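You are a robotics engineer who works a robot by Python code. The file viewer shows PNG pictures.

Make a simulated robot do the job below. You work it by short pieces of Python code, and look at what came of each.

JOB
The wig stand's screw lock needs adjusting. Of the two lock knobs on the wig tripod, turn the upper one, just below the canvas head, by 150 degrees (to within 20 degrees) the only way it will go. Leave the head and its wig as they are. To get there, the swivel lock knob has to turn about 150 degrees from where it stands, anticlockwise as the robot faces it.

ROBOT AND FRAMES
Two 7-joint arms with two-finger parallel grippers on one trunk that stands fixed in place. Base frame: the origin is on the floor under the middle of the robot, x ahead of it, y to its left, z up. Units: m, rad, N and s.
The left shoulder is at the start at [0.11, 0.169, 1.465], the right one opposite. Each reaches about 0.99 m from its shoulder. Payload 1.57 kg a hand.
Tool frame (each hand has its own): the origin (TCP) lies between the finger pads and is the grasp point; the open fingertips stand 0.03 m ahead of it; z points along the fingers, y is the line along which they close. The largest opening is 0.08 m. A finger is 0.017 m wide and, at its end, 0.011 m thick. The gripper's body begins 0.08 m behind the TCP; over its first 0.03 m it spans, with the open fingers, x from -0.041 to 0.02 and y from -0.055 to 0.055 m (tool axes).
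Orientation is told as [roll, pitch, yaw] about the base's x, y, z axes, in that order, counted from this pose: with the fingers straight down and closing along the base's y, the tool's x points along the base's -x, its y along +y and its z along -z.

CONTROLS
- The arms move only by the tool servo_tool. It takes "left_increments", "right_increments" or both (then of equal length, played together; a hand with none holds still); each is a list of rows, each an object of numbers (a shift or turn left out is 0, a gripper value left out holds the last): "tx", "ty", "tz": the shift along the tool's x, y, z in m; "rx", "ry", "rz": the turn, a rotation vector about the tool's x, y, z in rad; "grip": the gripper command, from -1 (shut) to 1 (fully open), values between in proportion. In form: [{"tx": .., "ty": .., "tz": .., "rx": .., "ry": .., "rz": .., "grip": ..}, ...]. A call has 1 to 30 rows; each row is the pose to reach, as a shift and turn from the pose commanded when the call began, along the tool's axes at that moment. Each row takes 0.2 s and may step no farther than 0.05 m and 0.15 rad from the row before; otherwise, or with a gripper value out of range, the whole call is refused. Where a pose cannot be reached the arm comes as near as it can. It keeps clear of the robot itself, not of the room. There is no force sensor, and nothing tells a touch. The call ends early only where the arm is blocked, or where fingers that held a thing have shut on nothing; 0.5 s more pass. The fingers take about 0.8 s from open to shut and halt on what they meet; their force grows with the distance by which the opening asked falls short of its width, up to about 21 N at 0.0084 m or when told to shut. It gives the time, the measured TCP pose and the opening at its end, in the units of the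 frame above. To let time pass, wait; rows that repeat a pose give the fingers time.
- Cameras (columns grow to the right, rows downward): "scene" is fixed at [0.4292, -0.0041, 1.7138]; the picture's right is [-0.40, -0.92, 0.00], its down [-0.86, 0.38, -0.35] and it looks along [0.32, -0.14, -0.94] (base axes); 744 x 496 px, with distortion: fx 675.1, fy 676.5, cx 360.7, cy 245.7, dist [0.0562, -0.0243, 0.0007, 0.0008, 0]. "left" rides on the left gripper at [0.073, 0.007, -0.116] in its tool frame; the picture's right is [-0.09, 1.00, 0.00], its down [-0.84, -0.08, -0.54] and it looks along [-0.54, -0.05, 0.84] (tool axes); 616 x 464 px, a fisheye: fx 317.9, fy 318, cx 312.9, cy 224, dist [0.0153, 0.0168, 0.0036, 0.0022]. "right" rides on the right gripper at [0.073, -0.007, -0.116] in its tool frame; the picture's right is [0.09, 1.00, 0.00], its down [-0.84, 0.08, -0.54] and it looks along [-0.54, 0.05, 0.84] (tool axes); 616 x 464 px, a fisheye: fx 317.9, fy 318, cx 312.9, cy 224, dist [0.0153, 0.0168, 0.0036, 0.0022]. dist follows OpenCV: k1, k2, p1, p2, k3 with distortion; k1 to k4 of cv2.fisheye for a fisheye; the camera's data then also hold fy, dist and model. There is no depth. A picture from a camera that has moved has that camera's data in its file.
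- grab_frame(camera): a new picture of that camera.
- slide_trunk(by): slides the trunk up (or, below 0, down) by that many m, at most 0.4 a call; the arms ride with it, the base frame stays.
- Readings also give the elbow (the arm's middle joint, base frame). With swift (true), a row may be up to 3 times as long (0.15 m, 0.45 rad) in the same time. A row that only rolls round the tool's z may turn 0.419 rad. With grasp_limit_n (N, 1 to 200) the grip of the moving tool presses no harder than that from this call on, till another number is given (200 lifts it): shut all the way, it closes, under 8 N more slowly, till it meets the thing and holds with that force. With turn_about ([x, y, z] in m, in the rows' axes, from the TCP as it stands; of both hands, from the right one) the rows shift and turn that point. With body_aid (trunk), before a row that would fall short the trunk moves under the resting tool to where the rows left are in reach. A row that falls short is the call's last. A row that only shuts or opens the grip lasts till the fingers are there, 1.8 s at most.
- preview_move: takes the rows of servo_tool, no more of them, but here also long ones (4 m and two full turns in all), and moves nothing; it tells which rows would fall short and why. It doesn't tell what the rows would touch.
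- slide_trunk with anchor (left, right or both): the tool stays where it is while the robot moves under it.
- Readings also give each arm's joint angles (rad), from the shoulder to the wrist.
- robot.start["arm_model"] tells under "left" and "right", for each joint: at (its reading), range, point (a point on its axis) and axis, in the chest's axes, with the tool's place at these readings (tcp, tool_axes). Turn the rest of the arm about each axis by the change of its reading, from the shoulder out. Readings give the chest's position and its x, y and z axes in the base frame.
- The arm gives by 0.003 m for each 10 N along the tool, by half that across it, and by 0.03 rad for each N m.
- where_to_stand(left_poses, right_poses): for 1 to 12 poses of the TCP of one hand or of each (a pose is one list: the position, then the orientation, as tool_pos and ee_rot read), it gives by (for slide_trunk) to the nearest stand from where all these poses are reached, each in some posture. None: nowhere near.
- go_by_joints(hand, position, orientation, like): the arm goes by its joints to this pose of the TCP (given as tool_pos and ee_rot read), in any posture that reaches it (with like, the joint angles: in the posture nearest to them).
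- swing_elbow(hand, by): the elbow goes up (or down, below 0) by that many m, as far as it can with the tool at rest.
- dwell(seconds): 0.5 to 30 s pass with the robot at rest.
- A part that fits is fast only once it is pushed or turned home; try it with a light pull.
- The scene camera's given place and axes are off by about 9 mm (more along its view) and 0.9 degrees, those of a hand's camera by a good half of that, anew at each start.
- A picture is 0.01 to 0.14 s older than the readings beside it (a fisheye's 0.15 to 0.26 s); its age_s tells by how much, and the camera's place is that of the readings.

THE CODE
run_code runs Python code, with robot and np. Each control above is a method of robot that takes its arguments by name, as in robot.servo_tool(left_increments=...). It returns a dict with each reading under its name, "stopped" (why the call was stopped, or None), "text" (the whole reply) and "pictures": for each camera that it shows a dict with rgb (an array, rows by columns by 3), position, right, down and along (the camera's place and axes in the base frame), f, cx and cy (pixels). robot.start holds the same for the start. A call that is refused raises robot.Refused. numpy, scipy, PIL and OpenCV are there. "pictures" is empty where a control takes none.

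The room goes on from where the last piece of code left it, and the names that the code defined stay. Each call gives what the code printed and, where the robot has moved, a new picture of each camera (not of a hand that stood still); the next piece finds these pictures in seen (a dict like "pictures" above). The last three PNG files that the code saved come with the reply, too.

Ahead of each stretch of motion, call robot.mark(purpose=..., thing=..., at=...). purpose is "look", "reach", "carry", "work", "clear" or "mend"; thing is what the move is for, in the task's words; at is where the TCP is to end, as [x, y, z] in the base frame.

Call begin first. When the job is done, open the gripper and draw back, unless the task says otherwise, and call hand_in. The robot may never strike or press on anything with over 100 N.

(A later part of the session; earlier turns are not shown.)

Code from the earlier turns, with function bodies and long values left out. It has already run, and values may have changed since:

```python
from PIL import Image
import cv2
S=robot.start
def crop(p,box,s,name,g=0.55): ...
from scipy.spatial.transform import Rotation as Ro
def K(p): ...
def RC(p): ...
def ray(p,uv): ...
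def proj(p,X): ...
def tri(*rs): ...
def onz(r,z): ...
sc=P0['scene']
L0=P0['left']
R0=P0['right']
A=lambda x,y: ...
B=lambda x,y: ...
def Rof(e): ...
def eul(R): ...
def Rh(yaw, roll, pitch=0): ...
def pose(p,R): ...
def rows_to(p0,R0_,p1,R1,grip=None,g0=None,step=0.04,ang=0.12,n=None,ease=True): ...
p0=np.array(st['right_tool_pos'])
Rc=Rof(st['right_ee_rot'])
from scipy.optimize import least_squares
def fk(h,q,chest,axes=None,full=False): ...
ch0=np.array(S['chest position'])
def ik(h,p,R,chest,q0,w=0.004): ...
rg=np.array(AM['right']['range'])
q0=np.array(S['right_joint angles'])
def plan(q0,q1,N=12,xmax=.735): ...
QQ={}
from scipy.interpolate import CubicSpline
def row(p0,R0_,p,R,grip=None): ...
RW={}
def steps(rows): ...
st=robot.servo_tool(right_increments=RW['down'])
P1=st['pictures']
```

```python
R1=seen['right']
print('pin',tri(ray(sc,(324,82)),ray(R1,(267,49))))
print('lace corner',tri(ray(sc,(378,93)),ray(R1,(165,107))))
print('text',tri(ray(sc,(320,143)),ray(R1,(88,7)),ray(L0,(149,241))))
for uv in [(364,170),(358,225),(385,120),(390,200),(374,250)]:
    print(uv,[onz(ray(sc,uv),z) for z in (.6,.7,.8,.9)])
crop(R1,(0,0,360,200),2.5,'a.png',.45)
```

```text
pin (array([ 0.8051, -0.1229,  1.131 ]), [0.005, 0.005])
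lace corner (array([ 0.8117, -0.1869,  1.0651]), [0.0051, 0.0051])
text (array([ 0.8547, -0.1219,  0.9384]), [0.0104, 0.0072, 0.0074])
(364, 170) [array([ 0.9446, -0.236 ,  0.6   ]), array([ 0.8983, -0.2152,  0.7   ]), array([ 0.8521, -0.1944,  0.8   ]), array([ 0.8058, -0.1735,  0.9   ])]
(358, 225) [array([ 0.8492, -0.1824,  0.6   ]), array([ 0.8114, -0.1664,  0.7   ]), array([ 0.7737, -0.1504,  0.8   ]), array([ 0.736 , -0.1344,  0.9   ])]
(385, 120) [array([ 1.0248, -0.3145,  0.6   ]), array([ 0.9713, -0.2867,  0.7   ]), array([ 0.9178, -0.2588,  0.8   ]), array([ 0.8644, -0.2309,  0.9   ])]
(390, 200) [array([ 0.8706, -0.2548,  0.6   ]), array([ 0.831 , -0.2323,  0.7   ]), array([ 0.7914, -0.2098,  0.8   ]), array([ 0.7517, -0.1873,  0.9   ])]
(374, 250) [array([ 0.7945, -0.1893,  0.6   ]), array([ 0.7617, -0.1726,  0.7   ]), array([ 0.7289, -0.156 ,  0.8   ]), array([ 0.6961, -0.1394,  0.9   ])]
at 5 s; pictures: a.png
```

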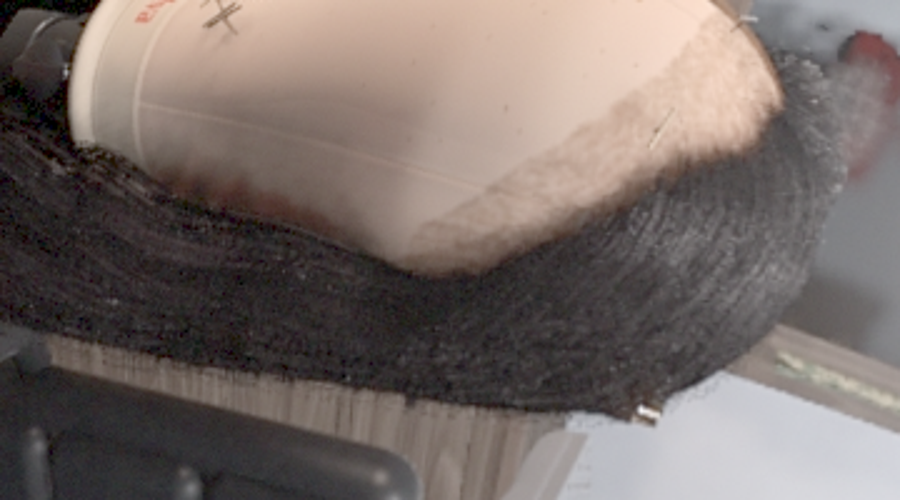

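```python
robot.mark(purpose='reach',thing='swivel lock knob',at=[.697,-.172,.782])
st=robot.slide_trunk(by=-0.4);print(st['text'])
P2={c:robot.grab_frame(camera=c)['pictures'][c] for c in ('scene','left','right')}
crop(P2['right'],(130,0,490,240),2.8,'a.png',.45)
crop(P2['left'],(0,280,180,464),5,'b.png',.45)
print(P2['scene']['position'])
```

```text
t: 10.6
left_tool_pos: [0.6982, 0.1415, 0.7674]
left_ee_rot: [0.0, 0.004, 0.0]
left_gripper_width: 0.0802
left_joint angles: [0.489, 0.635, -0.349, 0.012, 0.225, -0.625, 0.25]
left_elbow: [0.5059, 0.1881, 1.0153]
right_tool_pos: [0.6959, -0.1721, 0.7832]
right_ee_rot: [1.567, -0.263, -1.57]
right_gripper_width: 0.08
right_joint angles: [0.178, 0.047, -0.52, 0.55, -0.035, -0.286, 0.307]
right_elbow: [0.3027, -0.0641, 0.7147]
trunk travel left (down, up): [-0.379, 0.511]
chest position: [0.0039, 0.0009, 0.9796]
chest axes: [[1.0, 0.0, -0.003], [0.0, 1.0, -0.0003], [0.003, 0.0003, 1.0]]
[ 0.4292 -0.0041  1.7138]
at 11 s; pictures: scene, right, left, a.png, b.png
```

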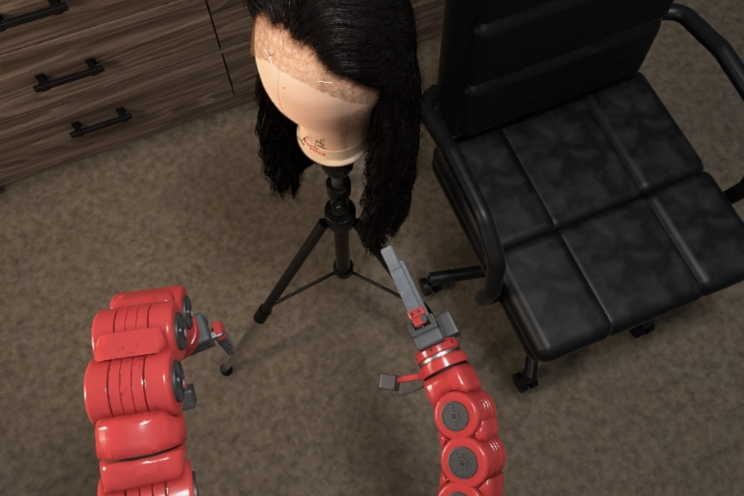

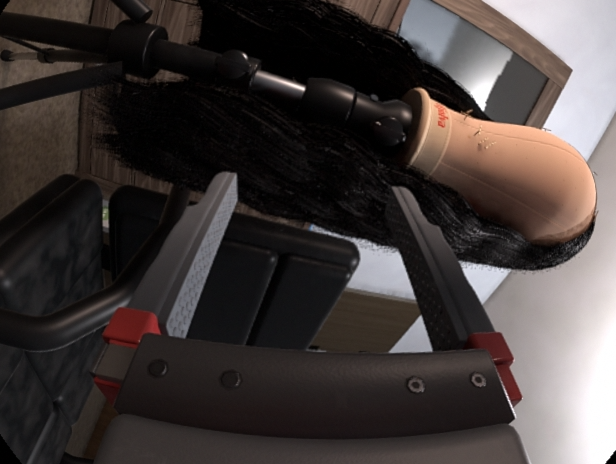

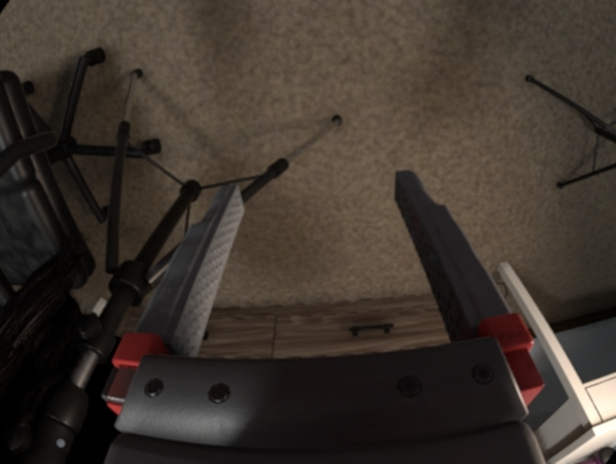

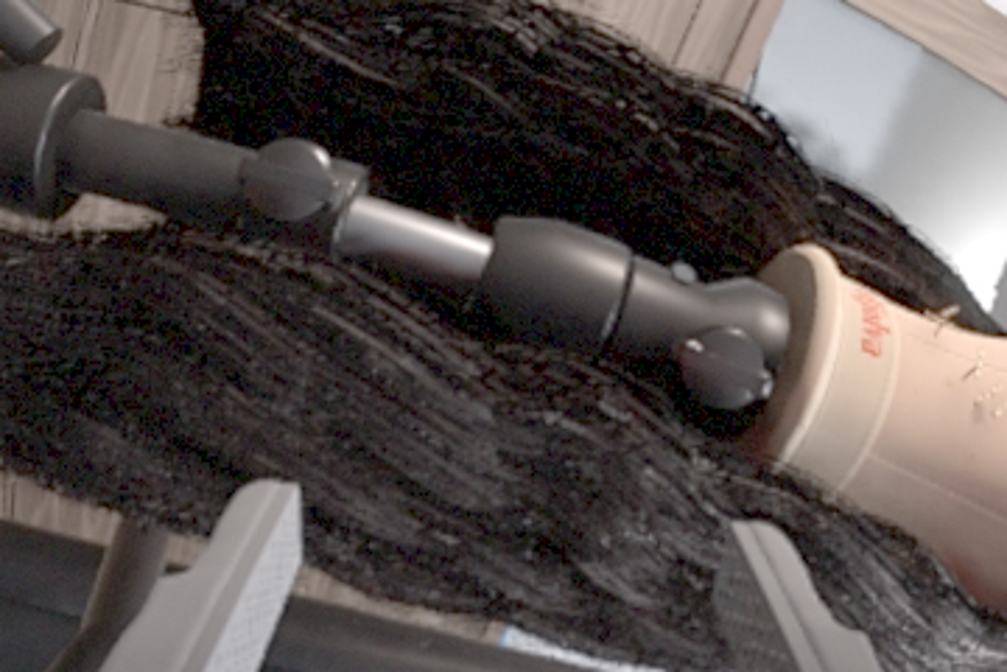

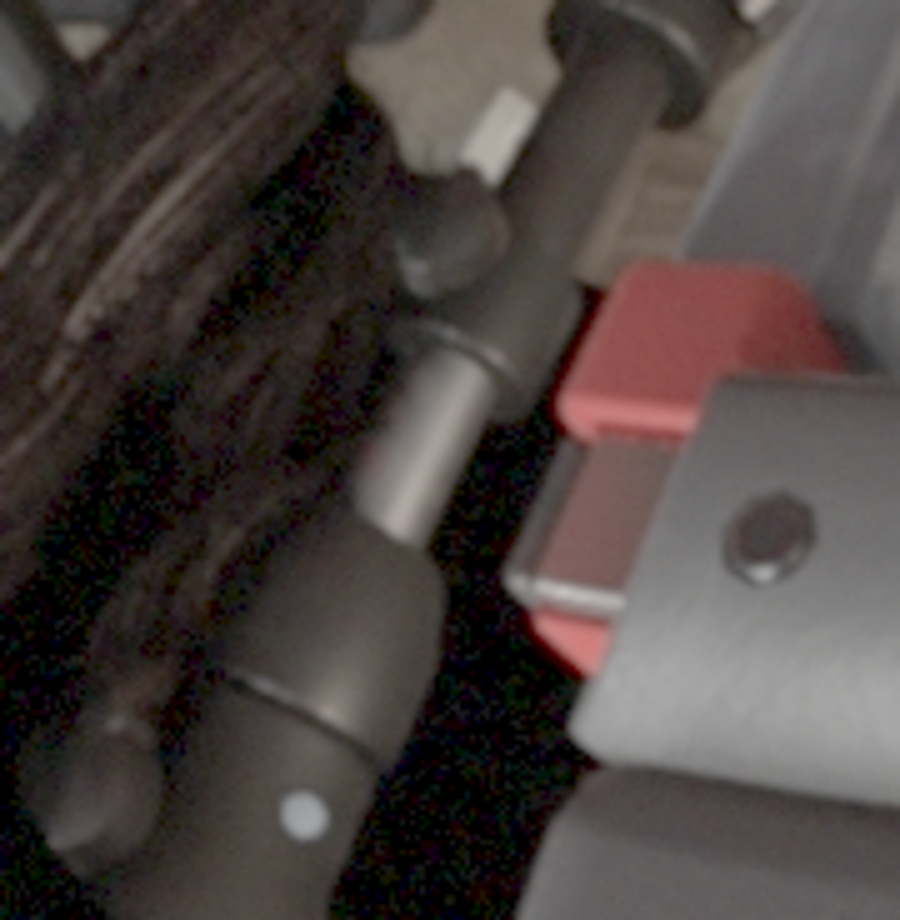

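```python
def avg(c,n=8):
    ps=[robot.grab_frame(camera=c)['pictures'][c] for _ in range(n)]
    p=dict(ps[-1]);a=np.array([q['rgb'] for q in ps],float);p['rgb']=a.mean(0);print(c,'noise',a.std(0).mean());return p
R2=avg('right');L2=avg('left')
def rect(p,X,half=.05,n=800,name=None,g=.45,gain=1.0):
    # upright pinhole view centred on X
    o=np.array(p['position']);a=np.array(X)-o;D=np.linalg.norm(a);a/=D
    r=np.cross(a,[0,0,1]);r/=np.linalg.norm(r);d=np.cross(a,r)
    s=np.linspace(-half,half,n);U,V=np.meshgrid(s,s)
    W=np.array(X)+U[...,None]*r+V[...,None]*d
    m=proj(p,W.reshape(-1,3)).reshape(n,n,2).astype(np.float32)
    im=cv2.remap(np.array(p['rgb'],np.float32),m[...,0],m[...,1],cv2.INTER_CUBIC)
    im=(255*np.clip(im*gain/255.,0,1)**g).astype(np.uint8)
    v=dict(position=o,right=r,down=d,along=a,f=D*(n-1)/2/half,fy=D*(n-1)/2/half,cx=(n-1)/2,cy=(n-1)/2,dist=np.zeros(5),model='radial',rgb=im)
    if name: Image.fromarray(im).save(name)
    return v
kn=tri(ray(R2,(389,131)),ray(L2,(20,440)));print(kn)
print('low',tri(ray(R2,(233,64)),ray(L2,(90,327))))
print('dot',tri(ray(R2,(374,97)),ray(L2,(60.5,442.7))))
vR=rect(R2,kn[0],.05,name='a.png',gain=2);vL=rect(L2,kn[0],.05,name='b.png',gain=3);v1=rect(R1,kn[0],.05,name='c.png',gain=2)
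```

```text
right noise 2.766276668884954
left noise 2.102182145696697
(array([ 0.867 , -0.1523,  0.8464]), [0.0045, 0.0045])
low (array([ 0.8728, -0.1443,  0.6917]), [0.0026, 0.0026])
dot (array([ 0.8992, -0.1317,  0.8285]), [0.0034, 0.0034])
at 11 s; pictures: a.png, b.png, c.png
```

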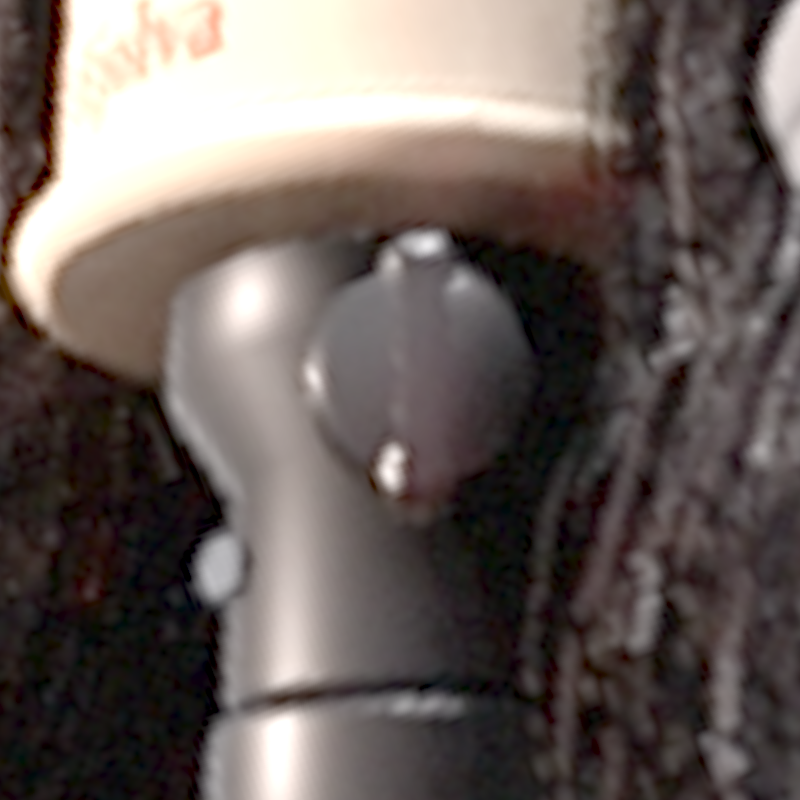

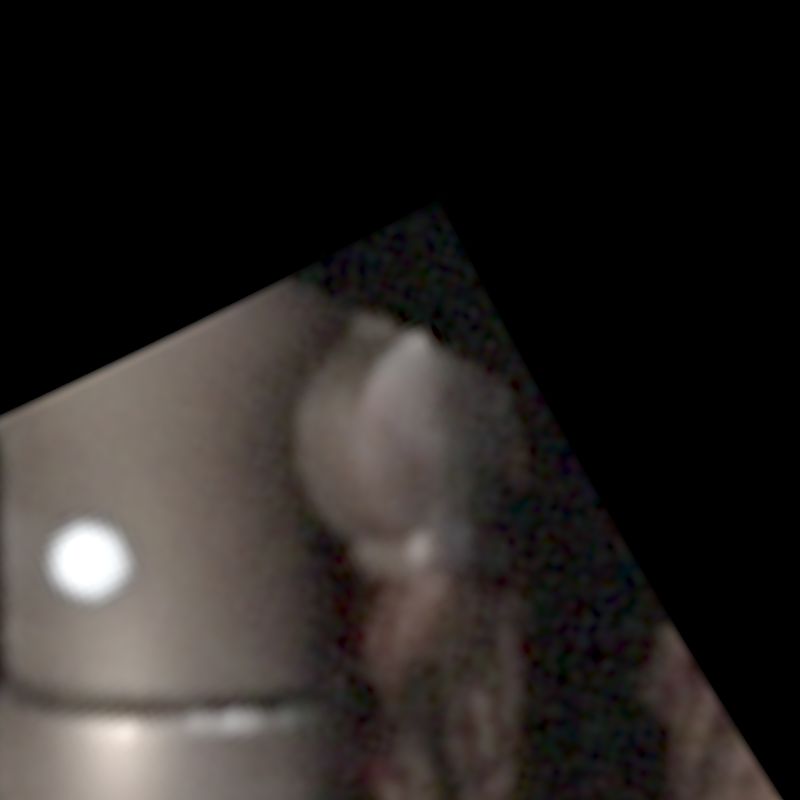

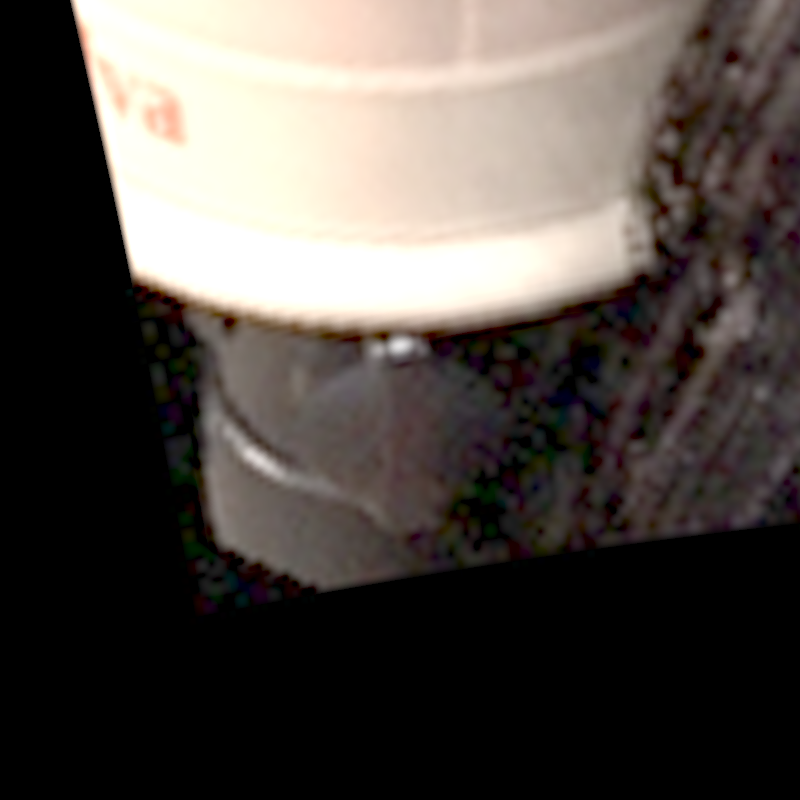

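```python
from PIL import ImageDraw
def grid(v,name,step=100,pts=None,lines=None):
    im=Image.fromarray(v['rgb']).copy();d=ImageDraw.Draw(im);n=im.size[0]
    if step:
      for i in range(step,n,step):
        d.text((i+2,2),str(i),fill=(0,255,0));d.text((2,i+2),str(i),fill=(0,255,0))
        for j in range(step,n,step): d.line([(i-3,j),(i+3,j)],fill=(0,255,0));d.line([(i,j-3),(i,j+3)],fill=(0,255,0))
    for L,col in (lines or []):
        u=proj(v,L)
        for a in u: d.ellipse([a[0]-1,a[1]-1,a[0]+1,a[1]+1],fill=col)
    im.save(name)
wR=rect(R2,[.9,-.165,.79],.13,n=1000,gain=1.6);wL=rect(L2,[.9,-.165,.79],.13,n=1000,gain=2.5)
grid(wR,'a.png');grid(wL,'b.png')
crop(R2,(170,150,470,370),3.3,'c.png',.5)
```

```text
at 11 s; pictures: a.png, b.png, c.png
```

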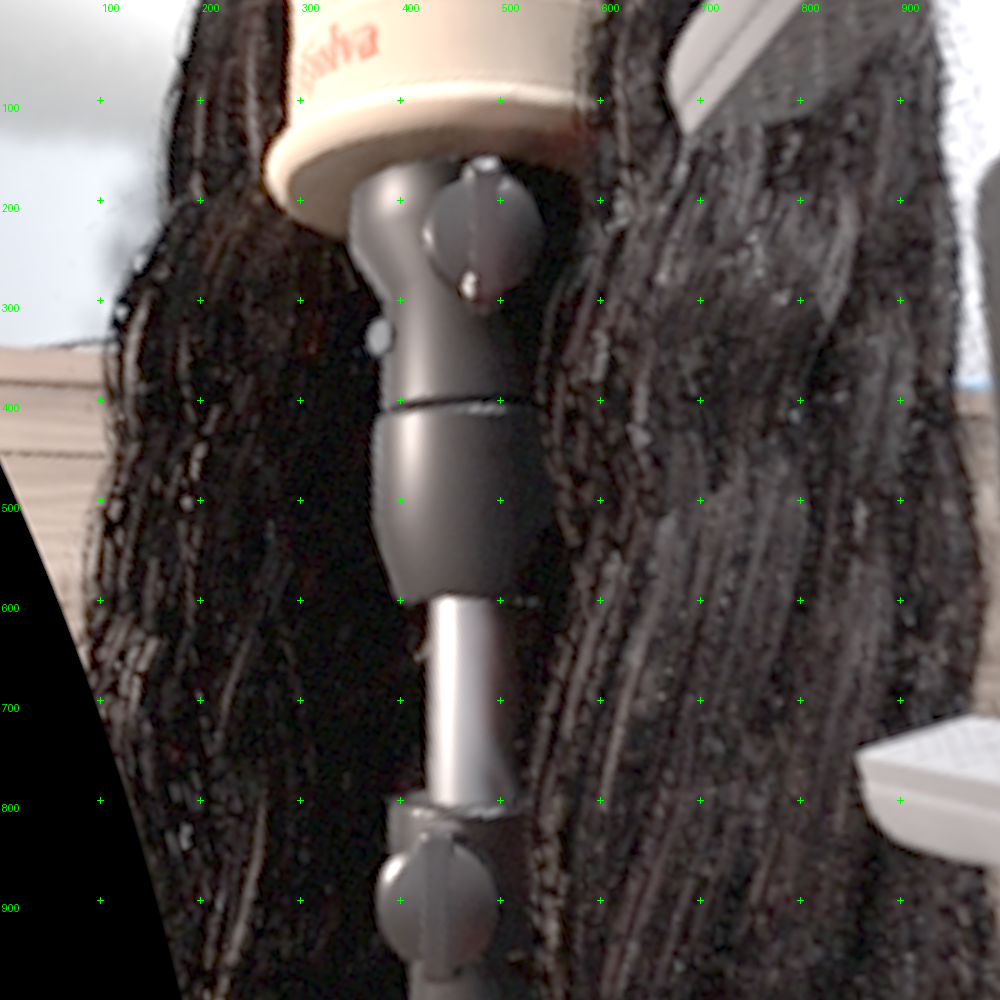

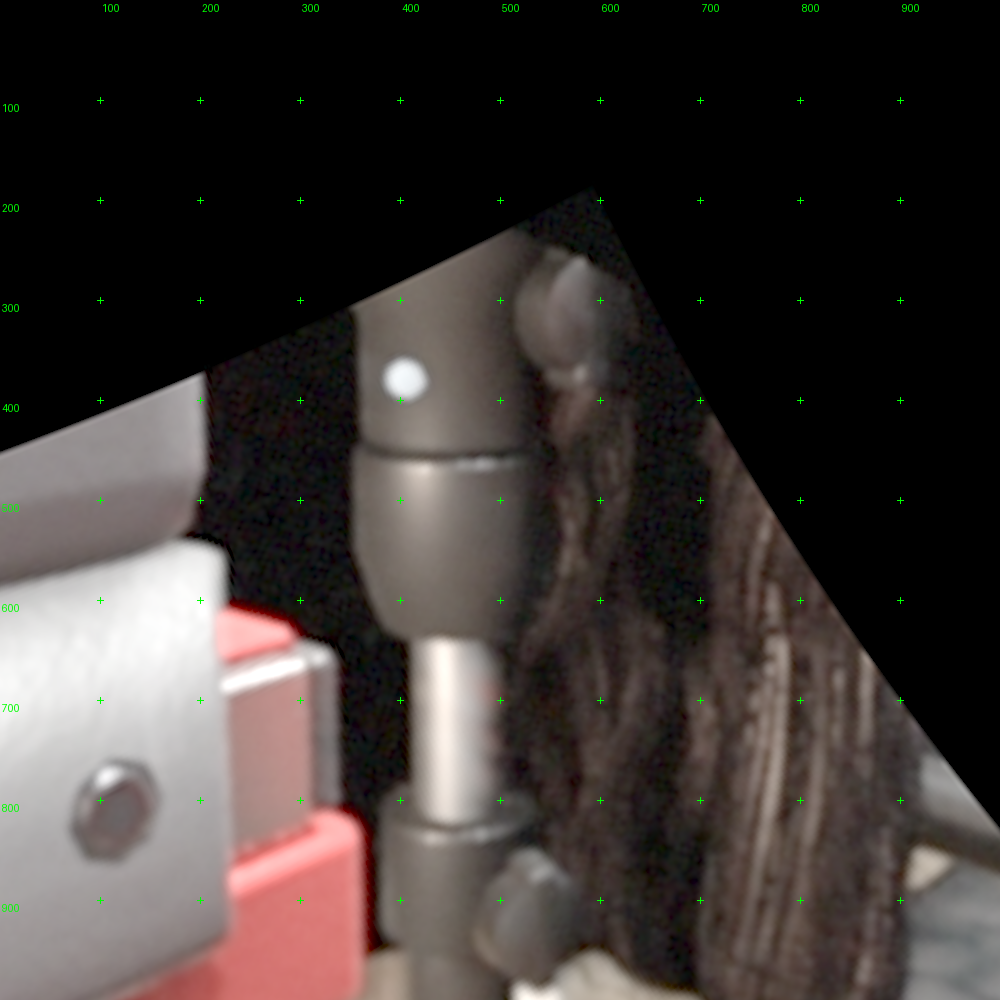

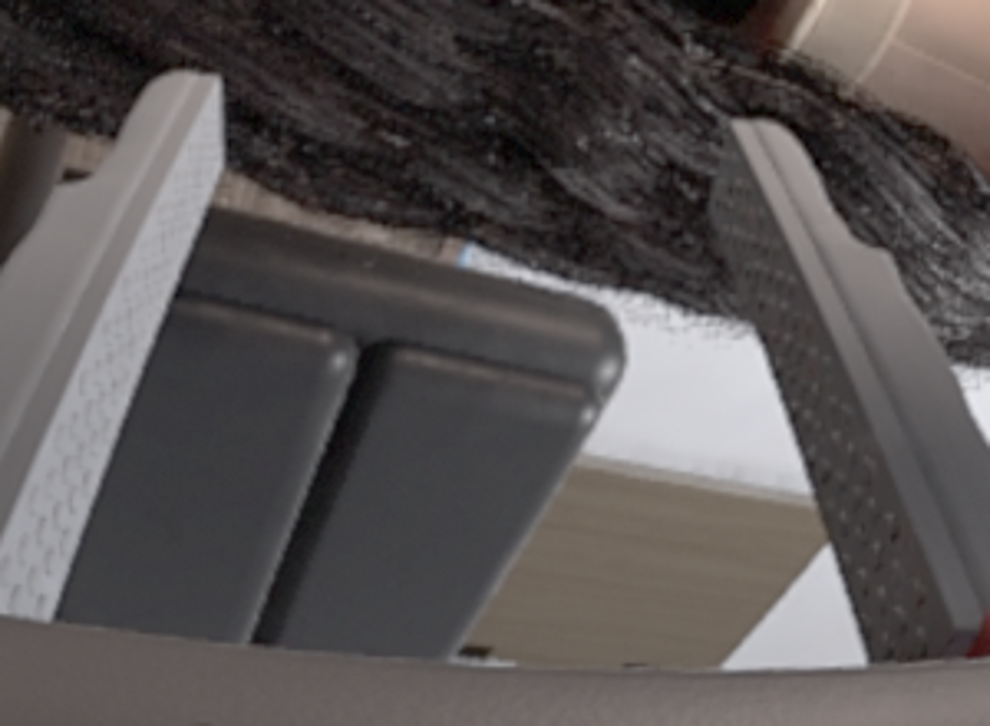

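```python
st2=st
def TP(s,h): return np.array(s[h+'_tool_pos']),Rof(s[h+'_ee_rot'])
for h,p in (('right',R2),('left',L2)):
    t,R=TP(st2,h)
    print(h,R.T@(p['position']-t))
    print(proj(p,[t+R@np.array([x,y,.03]) for y in (-.04,.04) for x in (.0085,-.0085)]).round(1))
def crop2(p,cs,hw=25,s=10,name='a.png',g=.5,gain=1.3):
    out=Image.new('RGB',(len(cs)*2*hw*s,2*hw*s))
    im=(255*np.clip(gain*np.array(p['rgb'])/255.,0,1)**g).astype(np.uint8)
    for i,(u,v) in enumerate(cs):
        c=Image.fromarray(im).crop((u-hw,v-hw,u+hw,v+hw)).resize((2*hw*s,2*hw*s),Image.BICUBIC);d=ImageDraw.Draw(c)
        for a in range(u-hw,u+hw):
            if a%10==0:
                d.text(((a-u+hw+.5)*s,2),str(a),fill=(0,255,0))
                for b in range(v-hw,v+hw):
                    if b%10==0:
                        x,y=(a-u+hw+.5)*s,(b-v+hw+.5)*s;d.ellipse([x-1,y-1,x+1,y+1],fill=(0,255,0));d.text((2,y),str(b),fill=(0,255,0))
        out.paste(c,(i*2*hw*s,0))
    out.save(name)
crop2(R2,[(230,190),(395,200)],name='a.png');crop2(L2,[(235,200),(402,190)],name='b.png')
```

```text
right [ 0.07325434 -0.00868454 -0.11741329]
[[239.6 169.2]
 [240.1 198.5]
 [394.2 182.5]
 [387.6 210.5]]
left [ 0.07216383  0.0082     -0.11581227]
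[[231.6 180.8]
 [238.3 209.1]
 [388.2 167.5]
 [387.5 197.1]]
at 11 s; pictures: a.png, b.png
```

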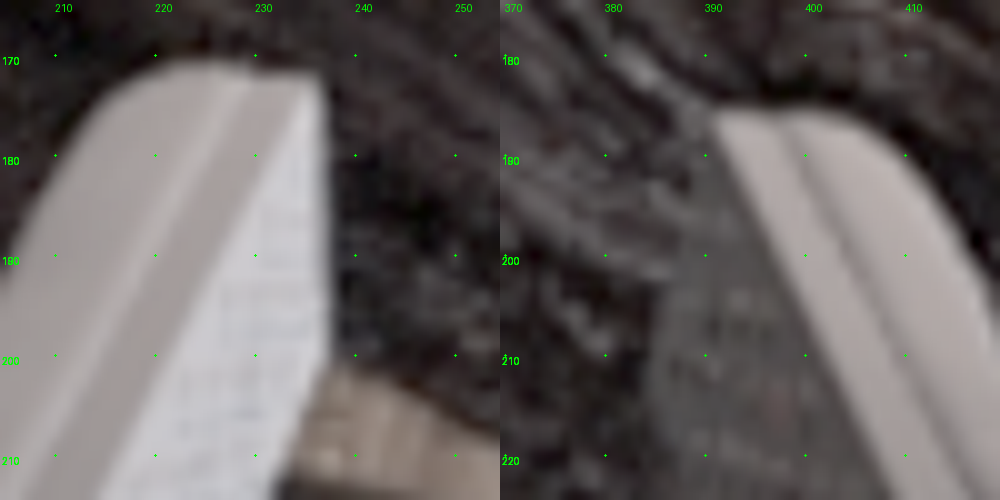

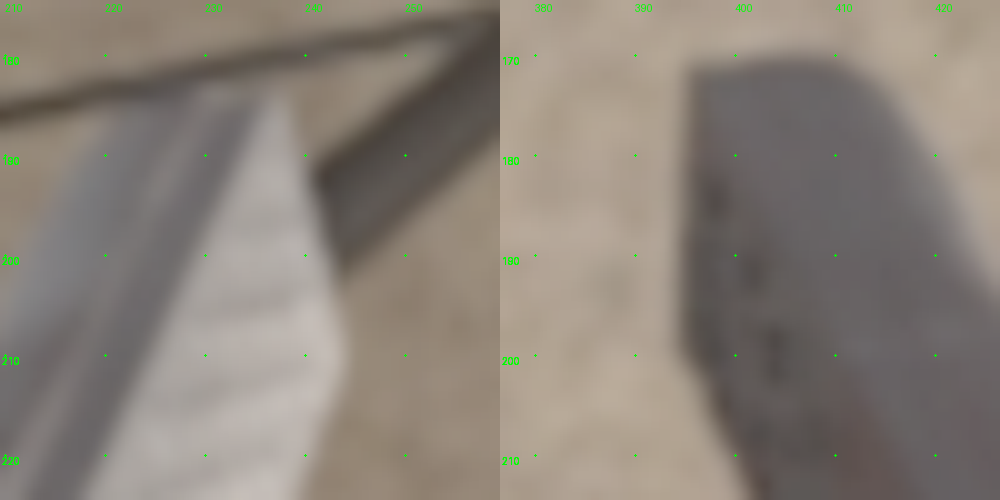

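```python
g=robot.grab_frame(camera='right');print(g['text'])
for s_,h,p in ((S,'right',R0),(S,'left',L0),(st2,'right',R2),(st2,'right',P2['right']),(st2,'left',L2)):
    t,R=TP(s_,h);print(h,(R.T@(p['position']-t)).round(4),(R.T@RC(p)).T.round(4).tolist())
print(R1['position'],P1['right']['position'],R2['position'])
h1=rect(R1,[.86,-.14,.97],.1,n=1000,g=.8);h2=rect(R2,[.86,-.14,.97],.1,n=1000,g=.8);hs=rect(sc,[.86,-.14,.97],.1,n=1000,g=.8)
grid(h1,'a.png');grid(h2,'b.png');grid(hs,'c.png')
```

```text
taken
right [ 0.0762 -0.0062 -0.1167] [[0.0915, 0.9958, 0.0015], [-0.8375, 0.0777, -0.5409], [-0.5388, 0.0483, 0.841]]
left [ 0.0727  0.0082 -0.1156] [[-0.0921, 0.9957, -0.001], [-0.8361, -0.0778, -0.5432], [-0.5409, -0.0492, 0.8396]]
right [ 0.0733 -0.0087 -0.1174] [[0.0926, 0.9957, -0.0006], [-0.8379, 0.0777, -0.5403], [-0.538, 0.0506, 0.8414]]
right [ 0.0733 -0.0087 -0.1174] [[0.0926, 0.9957, -0.0006], [-0.8379, 0.0777, -0.5403], [-0.538, 0.0506, 0.8414]]
left [ 0.0722  0.0082 -0.1158] [[-0.0924, 0.9957, 0.0017], [-0.8361, -0.0766, -0.543], [-0.5406, -0.0516, 0.8397]]
Traceback (most recent call last):
  File "code16", line 5, in <module>
    print(R1['position'],P1['right']['position'],R2['position'])
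                         ~~^^^^^^^^^
KeyError: 'right'
at 11 s; pictures: none, as the robot has not moved
```

```python
h1=rect(R1,[.85,-.14,.99],.15,n=1000,g=.9);h2=rect(R2,[.85,-.14,.97],.13,n=1000,g=.9);hs=rect(sc,[.85,-.14,.99],.12,n=1000,g=1.1)
grid(h1,'a.png');grid(h2,'b.png');grid(hs,'c.png')
```

```text
at 11 s; pictures: a.png, b.png, c.png
```

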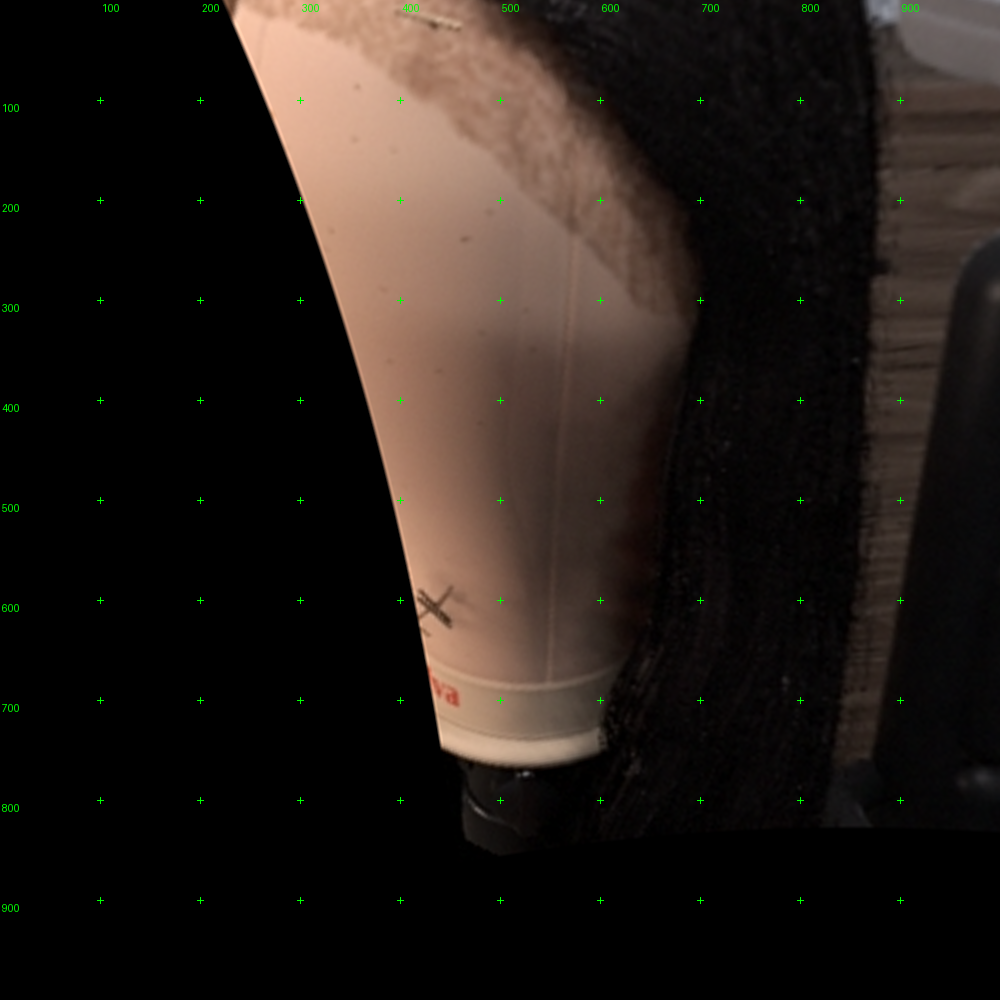

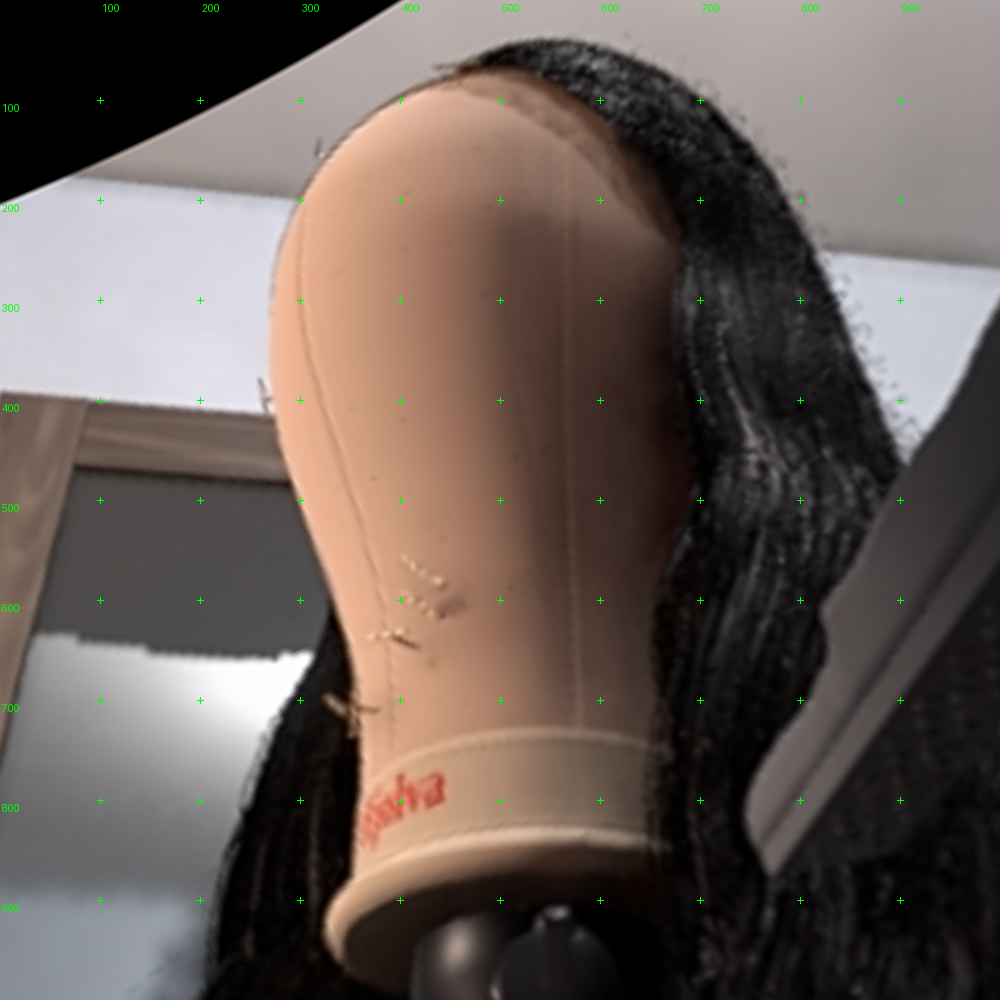

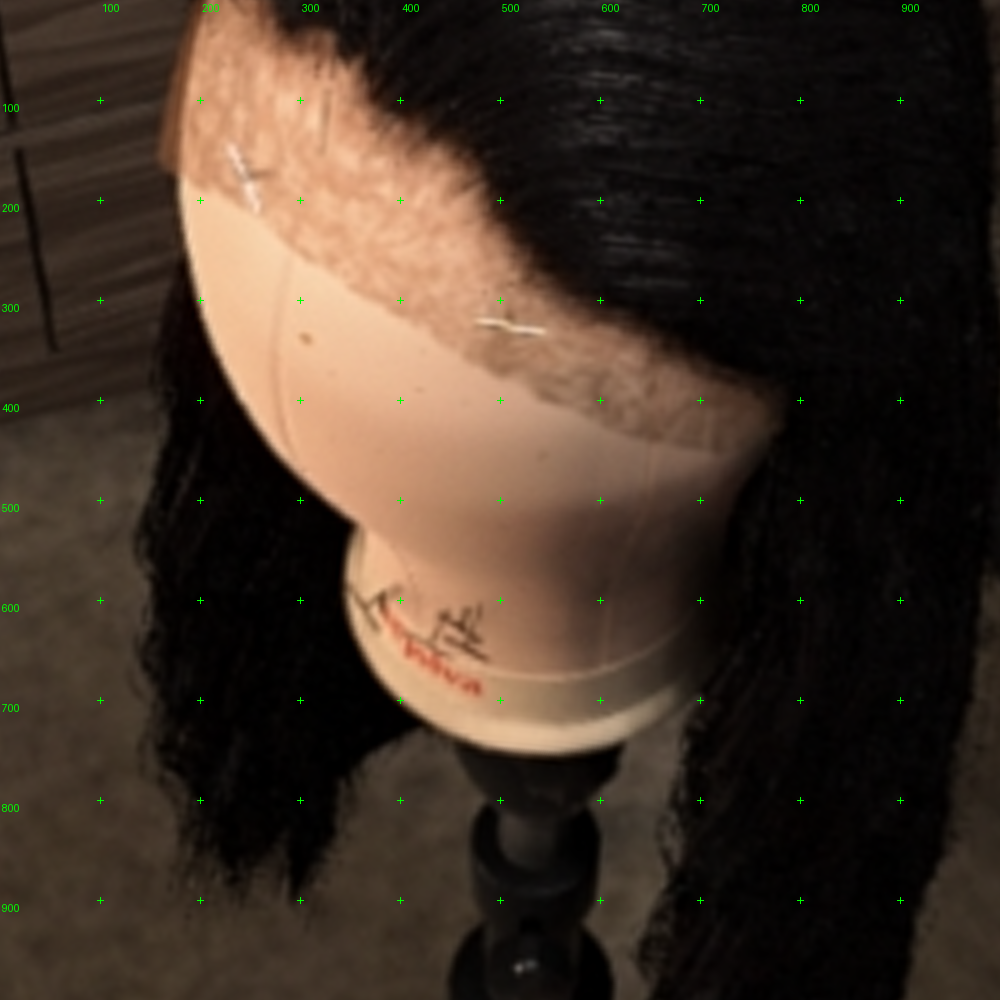

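```python
def back(v,p,uv):
    o,d=ray(v,uv);return proj(p,o+d*.3)[0]
V={'sc':(sc,'s'),'L0':(L0,'l'),'L2':(L2,'l'),'R0':(R0,'r'),'R1':(R1,'r'),'R2':(R2,'r')}
OB={}
def add(n,view,uv,v=None,sg=1.):
    OB.setdefault(n,{})[view]=(np.array(uv,float) if v is None else back(v,V[view][0],uv),sg)
for n,a,b,c in [('seamband',(549,683),(579,731),(603,668)),('seamlace',(574,231),(565,146),(650,443)),('spot',(466,239),(458,174),(543,456)),('a',(452,696),(433,788),(472,686))]:
    add(n,'R1',a,h1,.7);add(n,'R2',b,h2,.7);add(n,'sc',c,hs,.7)
add('pin','R1',(430,21),h1);add('pin','sc',(510,326),hs)
add('dot','R2',(379,337),wR,.5);add('dot','L2',(405,379),wL,.5)
add('knob','R2',(422,372),vR);add('knob','L2',(437,440),vL);add('knob','R1',(402,435),v1)
add('low','R2',(438,906),wR);add('low','L2',(537,920),wL);add('low','sc',A(415,540),sg=2.5);add('low','L0',B(350,405),sg=2.5)
add('hbot','R2',(462,600),wR);add('hbot','L2',(452,630),wL)
add('ctop','R2',(463,803),wR);add('ctop','L2',(458,812),wL);add('ctop','sc',(337.8,183.3));add('ctop','L0',(186.6,195.3),sg=1.5)
add('groove','R2',(460,416),wR);add('groove','L2',(441,447),wL)
for n,d in (('footL',dict(sc=(226,370),L0=(331,95),R0=(458,159),L2=(337,120))),('footR',dict(sc=(464,368),L0=(185,60),R0=(325,80),L2=(137,73))),('lowhub',dict(sc=A(440,890),L0=B(610,155),L2=(190,190)))):
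    for k,uv in d.items(): add(n,k,uv)
FING={'r':[((.0085,-.04,.03),(236.3,172)),((-.0085,-.04,.03),(237.5,200.5)),((.0085,.04,.03),(390.7,185.8)),((-.0085,.04,.03),(384,213))],
      'l':[((.0085,-.04,.03),(237.5,183.3)),((-.0085,-.04,.03),(244.3,210.5)),((.0085,.04,.03),(394.8,170.7)),((-.0085,.04,.03),(394.2,199.5))]}
def nomcam(s):
    Rm=np.array([[.0923*s,.9957,0],[-.8372,.0776*s,-.5413],[-.539,.05*s,.8408]]).T
    p=dict(R2);p.update(position=np.array([.073,-.007*s,-.116]),right=Rm[:,0],down=Rm[:,1],along=Rm[:,2]);return p
NOM={'r':nomcam(1),'l':nomcam(-1)}
def corr(p,e):
    q=dict(p);R=RC(p);q['position']=p['position']+R@e[:3];R=R@Ro.from_rotvec(e[3:]).as_matrix()
    q['right'],q['down'],q['along']=R.T;return q
def BA():
    global CV,PT,EM
    names=list(OB);vs=list(V)
    X0=np.array([tri(*[ray(V[k][0],o[0]) for k,o in OB[n].items()])[0] for n in names])
    def un(x):
        em=dict(zip('slr',x[:18].reshape(3,6)));ev=dict(zip(vs,x[18:18+6*len(vs)].reshape(-1,6)))
        return em,ev,{k:corr(V[k][0],em[V[k][1]]+ev[k]) for k in vs},dict(zip(names,x[18+6*len(vs):].reshape(-1,3)))
    def f(x):
        em,ev,cv,pt=un(x);r=[]
        for k in vs:
            ns=[n for n in names if k in OB[n]]
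            r+=list(((proj(cv[k],[pt[n] for n in ns])-[OB[n][k][0] for n in ns])/np.array([OB[n][k][1] for n in ns])[:,None]).ravel())
            r+=list(ev[k]/np.r_[[.001]*3,[.002]*3])
        for c in 'lr':
            r+=list(((proj(corr(NOM[c],em[c]),[a for a,b in FING[c]])-[b for a,b in FING[c]])/1.5).ravel())
            r+=list(em[c]/np.r_[[.003]*3,[.006]*3])
        r+=list(em['s']/np.r_[.005,.005,.009,[.01]*3])
        return np.array(r)
    s=least_squares(f,np.r_[np.zeros(18+6*len(vs)),X0.ravel()],x_scale=.01)
    EM,ev,CV,PT=un(s.x);sd=np.sqrt(np.diag(np.linalg.inv(s.jac.T@s.jac)))[18+6*len(vs):].reshape(-1,3)
    print('cost',s.cost,{k:v.round(4).tolist() for k,v in EM.items()})
    for n,d in zip(names,sd): print(n,PT[n].round(4),(d*1000).round(1),{k:(proj(CV[k],PT[n])[0]-o[0]).round(1).tolist() for k,o in OB[n].items()})
BA()
pole=np.mean([PT[n][:2] for n in ('hbot','ctop','groove')],0)
for n in ('knob','low','dot','seamband'):
    d=pole-PT[n][:2];print(n,np.linalg.norm(d),np.degrees(np.arctan2(d[1],d[0])))
d=PT['footL']-PT['footR'];print('feet',np.degrees(np.arctan2(d[1],d[0]))-90)
```

```text
cost 38.65474391457393 {'s': [-0.0089, -0.0037, -0.0126, 0.0051, -0.0017, -0.0175], 'l': [-0.0016, -0.0011, -0.0014, -0.0062, -0.0045, -0.002], 'r': [-0.0005, -0.001, -0.0024, 0.0005, 0.0029, 0.0]}
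seamband [ 0.8563 -0.1577  0.9076] [1.7 1.2 1.3] {'R1': [0.2, 0.4], 'R2': [0.1, -0.6], 'sc': [0.4, 0.3]}
seamlace [ 0.8178 -0.1518  1.0793] [1.8 1.2 1.2] {'R1': [0.0, 0.2], 'R2': [0.6, -1.5], 'sc': [1.4, -0.0]}
spot [ 0.8263 -0.1264  1.0749] [1.8 1.2 1.2] {'R1': [-0.6, -1.2], 'R2': [-0.7, 3.1], 'sc': [-1.8, -0.9]}
a [ 0.8672 -0.1245  0.896 ] [1.8 1.2 1.3] {'R1': [0.3, 0.3], 'R2': [-0.0, -0.3], 'sc': [0.2, 0.4]}
pin [ 0.8277 -0.1205  1.1234] [2.3 1.3 1.4] {'R1': [-0.0, 0.3], 'sc': [-0.4, 0.2]}
dot [ 0.8972 -0.1311  0.8308] [2.3 1.4 1.2] {'R2': [-0.0, -0.0], 'L2': [-0.1, 0.0]}
knob [ 0.8574 -0.1512  0.8469] [1.9 1.4 1.3] {'R2': [0.3, -0.6], 'L2': [0.2, 0.2], 'R1': [-0.4, 0.9]}
low [ 0.866  -0.143   0.6946] [2.6 1.6 1.6] {'R2': [0.7, 0.6], 'L2': [0.8, -0.9], 'sc': [0.9, -0.1], 'L0': [1.2, 0.4]}
hbot [ 0.9029 -0.1536  0.7628] [3.  1.8 1.4] {'R2': [-0.4, -0.4], 'L2': [-0.5, 0.4]}
ctop [ 0.9029 -0.1545  0.7114] [2.4 1.6 1.6] {'R2': [-0.2, 0.3], 'L2': [0.1, 0.2], 'sc': [-0.3, 0.8], 'L0': [-0.4, 1.5]}
groove [ 0.9055 -0.1531  0.8113] [2.9 1.8 1.4] {'R2': [-0.7, -0.8], 'L2': [-0.9, 0.7]}
footL [0.8541 0.1905 0.0041] [ 5.1  3.9 15.5] {'sc': [0.2, -0.2], 'L0': [-0.4, -0.1], 'R0': [-0.0, 0.1], 'L2': [0.6, -0.2]}
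footR [ 0.6271 -0.3694  0.0093] [ 3.7  4.  11.3] {'sc': [-0.1, -0.7], 'L0': [0.4, -0.5], 'R0': [-0.1, -0.2], 'L2': [-0.2, -0.3]}
lowhub [ 0.9009 -0.1549  0.2852] [4.7 3.7 9.6] {'sc': [0.3, 0.4], 'L0': [-0.2, -0.1], 'L2': [0.3, 0.5]}
knob 0.04642234924497579 -3.1408470275703015
low 0.03921648580329982 -15.803575961523629
dot 0.02360895133890427 -73.82127318663031
seamband 0.04758567305307381 4.7842050380241705
feet -22.07129675165443
at 11 s; pictures: none, as the robot has not moved
```

```python
# rim as a torus: silhouette rays touch it
sil=[('R2',vR,u) for u in [(8,260),(20,215),(20,305),(60,350),(110,375),(155,390)]]+[('R1',v1,u) for u in [(135,278),(200,305),(300,330),(400,335),(500,322),(600,290),(640,272)]]+[('sc',hs,u) for u in [(343,590),(360,660),(400,712),(460,745),(540,756),(620,741),(675,705)]]+[('L0',None,B(*u)) for u in [(20,660),(115,620),(200,645),(280,715),(322,770)]]
rays=[ray(CV[k],u if v is None else back(v,V[k][0],u)) for k,v,u in sil]
th=np.linspace(0,2*np.pi,720)
def circ(c,R,n=(0,0,1),th=th):
    n=np.array(n,float);n/=np.linalg.norm(n);a=np.cross(n,[0,1,0.]);a/=np.linalg.norm(a);b=np.cross(n,a)
    return np.array(c)+R*(np.outer(np.cos(th),a)+np.outer(np.sin(th),b))
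def f(x):
    C=circ(x[:3],x[3],(x[4],x[5],1))
    return np.r_[[np.linalg.norm(np.cross(C-o,d),axis=1).min()-.004 for o,d in rays],x[4:6]*.005]*1000
s=least_squares(f,[.9,-.146,.878,.036,0,0],x_scale=.01);print(s.x.round(4),s.fun.round(1));rim=s.x
c2=rect(CV['R2'],PT['knob'],.06,n=900,gain=2);grid(c2,'a.png',lines=[(circ(rim[:3],rim[3]+.004,(rim[4],rim[5],1))[::4],(0,255,255)),(circ(rim[:3]-[0,0,.004],rim[3],(rim[4],rim[5],1))[::4],(255,255,0))])
for uv in [(368,150),(365,165),(362,195),(358,225)]:
    print(uv,[onz(ray(CV['sc'],uv),z) for z in (.7,.8,.85,.9)])
# finger outline in the tool frame (on its mid plane)
cr=corr(NOM['r'],EM['r'])
for u in [(185,70),(150,85),(125,125),(100,175),(58,185),(30,235),(0,275),(770,120),(800,145),(825,190),(855,240),(888,252),(915,305),(945,360),(985,450)]:
    o,d=ray(cr,(170+u[0]/3.3-.5,150+u[1]/3.3-.5));print(u,(o+d*(.0085-o[0])/d[0]).round(4),(o+d*(.005-o[0])/d[0]).round(4))
```

```text
[ 0.9033 -0.1551  0.8756  0.0508  0.007   0.0204] [-0.7  0.3 -0.9 -0.1  0.1  0.3 -1.  -0.6 -0.   0.2  0.2 -0.   0.   0.6
  0.3  0.2 -0.7 -1.9 -1.8 -2.4  2.   3.8  2.2 -0.6  0.8  0.   0.1]
(368, 150) [array([ 0.9483, -0.229 ,  0.7   ]), array([ 0.898 , -0.2062,  0.8   ]), array([ 0.8729, -0.1949,  0.85  ]), array([ 0.8477, -0.1835,  0.9   ])]
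(365, 165) [array([ 0.9237, -0.2131,  0.7   ]), array([ 0.8758, -0.1919,  0.8   ]), array([ 0.8519, -0.1813,  0.85  ]), array([ 0.8279, -0.1707,  0.9   ])]
(362, 195) [array([ 0.8738, -0.1868,  0.7   ]), array([ 0.8308, -0.1681,  0.8   ]), array([ 0.8093, -0.1588,  0.85  ]), array([ 0.7878, -0.1495,  0.9   ])]
(358, 225) [array([ 0.8262, -0.1598,  0.7   ]), array([ 0.7878, -0.1438,  0.8   ]), array([ 0.7687, -0.1358,  0.85  ]), array([ 0.7495, -0.1278,  0.9   ])]
(185, 70) [ 0.0085 -0.0463  0.0308] [ 0.005  -0.0483  0.0386]
(150, 85) [ 0.0085 -0.0503  0.0245] [ 0.005  -0.0525  0.032 ]
(125, 125) [ 0.0085 -0.0502  0.0108] [ 0.005  -0.0524  0.0176]
(100, 175) [ 0.0085 -0.0494 -0.0036] [ 0.005  -0.0516  0.0024]
(58, 185) [ 0.0085 -0.0541 -0.0068] [ 0.005  -0.0565 -0.001 ]
(30, 235) [ 0.0085 -0.0536 -0.0187] [ 0.005  -0.056  -0.0135]
(0, 275) [ 0.0085 -0.0542 -0.0271] [ 0.005  -0.0566 -0.0224]
(770, 120) [0.0085 0.0468 0.0307] [0.005  0.0497 0.0385]
(800, 145) [0.0085 0.0497 0.0226] [0.005  0.0527 0.03  ]
(825, 190) [0.0085 0.0496 0.0086] [0.005  0.0526 0.0152]
(855, 240) [ 0.0085  0.0499 -0.0047] [0.005  0.0529 0.0012]
(888, 252) [ 0.0085  0.054  -0.0071] [ 0.005   0.0572 -0.0013]
(915, 305) [ 0.0085  0.0535 -0.0191] [ 0.005   0.0567 -0.014 ]
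(945, 360) [ 0.0085  0.0534 -0.03  ] [ 0.005   0.0566 -0.0254]
(985, 450) [ 0.0085  0.0524 -0.0452] [ 0.005   0.0555 -0.0414]
at 11 s; pictures: a.png
```

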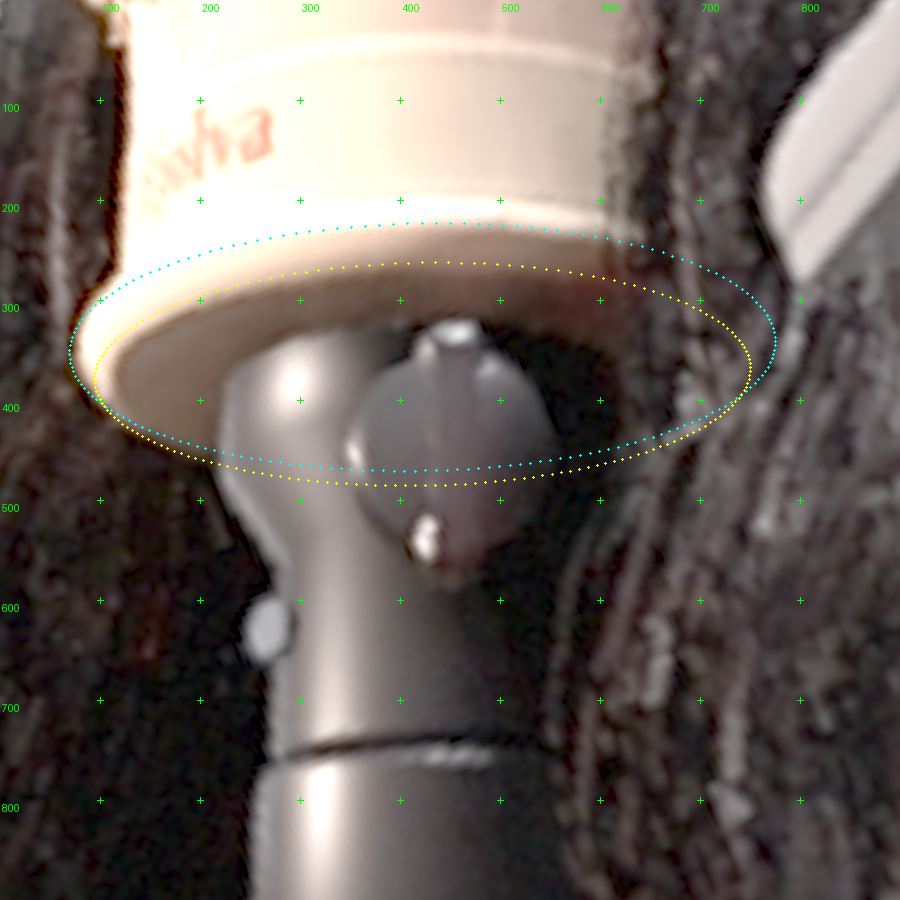

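```python
def gcmd(w): return float(np.clip(w/.04-1,-1,1))
def dirv(yaw): return np.array([np.cos(np.radians(yaw)),np.sin(np.radians(yaw)),0])
tgt=PT['knob']-.092*dirv(-6)
p,R=TP(st,'right')
rows=rows_to(p,R,tgt,Rh(-6,38),grip=gcmd(.042),g0=1,n=9)
print(steps(rows))
ex=[row(p,R,PT['knob']-.018*dirv(-6),Rh(-6,a)) for a in (38,-40,-112)]
pv=robot.preview_move(right_increments=rows+ex)['text'];print(pv)
if pv.startswith('every'):
    robot.mark(purpose='reach',thing='swivel lock knob',at=[float(x) for x in tgt])
    st=robot.servo_tool(right_increments=rows);print(st['text'],tgt);st3=st
    R3=avg('right');V['R3']=(R3,'r')
    c3=rect(corr(R3,EM['r']),PT['knob'],.045,n=900,gain=2.2);grid(c3,'a.png')
```

```text
(np.float64(0.013816277309645162), 0.09062763561294376)
right hand would fall short: row 12 (row 12: joint 7 at its end (1 is at the shoulder); short by 0.001 m and 1.169 rad; another posture of the arm reaches the last pose; with body_aid the robot looks for a place from which the rows are in reach)
at 11 s; pictures: scene
```

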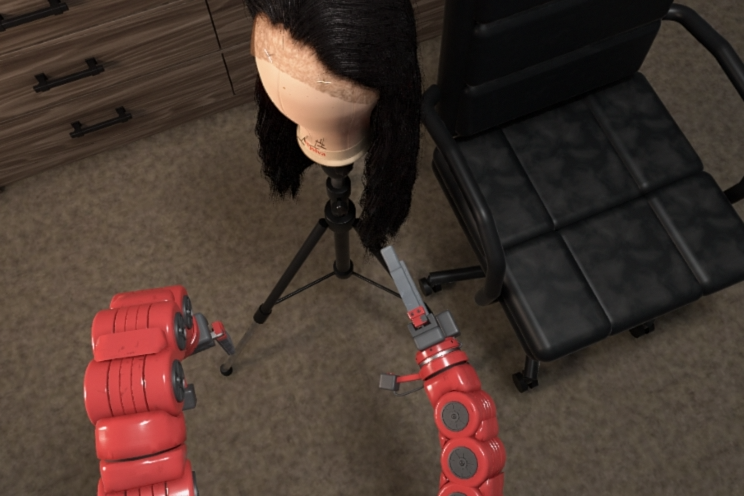

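```python
robot.mark(purpose='reach',thing='swivel lock knob',at=[float(x) for x in tgt])
st=robot.servo_tool(right_increments=rows);print(st['text'],tgt);st3=st
R3=avg('right');V['R3']=(R3,'r')
c3=rect(corr(R3,EM['r']),PT['knob'],.045,n=900,gain=2.2);grid(c3,'a.png')
w3=rect(corr(R3,EM['r']),[.88,-.155,.81],.14,n=1000,gain=1.3);grid(w3,'b.png')
L3=avg('left');l3=rect(corr(L3,EM['l']),PT['knob'],.06,n=900,gain=4);grid(l3,'c.png')
```

```text
t: 12.8
left_tool_pos: [0.697, 0.1417, 0.7676]
left_ee_rot: [0.0, 0.004, 0.0]
left_gripper_width: 0.0802
left_joint angles: [0.489, 0.635, -0.349, 0.012, 0.223, -0.625, 0.25]
left_elbow: [0.5059, 0.1881, 1.0153]
right_tool_pos: [0.7687, -0.1428, 0.8453]
right_ee_rot: [1.577, -0.906, -1.683]
right_gripper_width: 0.0435
right_joint angles: [0.129, 0.159, -0.435, 0.464, -0.545, -0.232, 0.291]
right_elbow: [0.3649, -0.0597, 0.7453]
right joints allow a turn about the tool's z of: [2.967, -4.712]
trunk travel left (down, up): [-0.379, 0.511]
chest position: [0.0042, 0.0009, 0.9797]
chest axes: [[1.0, 0.0, -0.0032], [0.0, 1.0, -0.0003], [0.0032, 0.0003, 1.0]] [ 0.76591481 -0.14156736  0.84692908]
right noise 3.573777876365624
left noise 2.709754734705252
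at 13 s; pictures: scene, right, a.png, b.png, c.png
```

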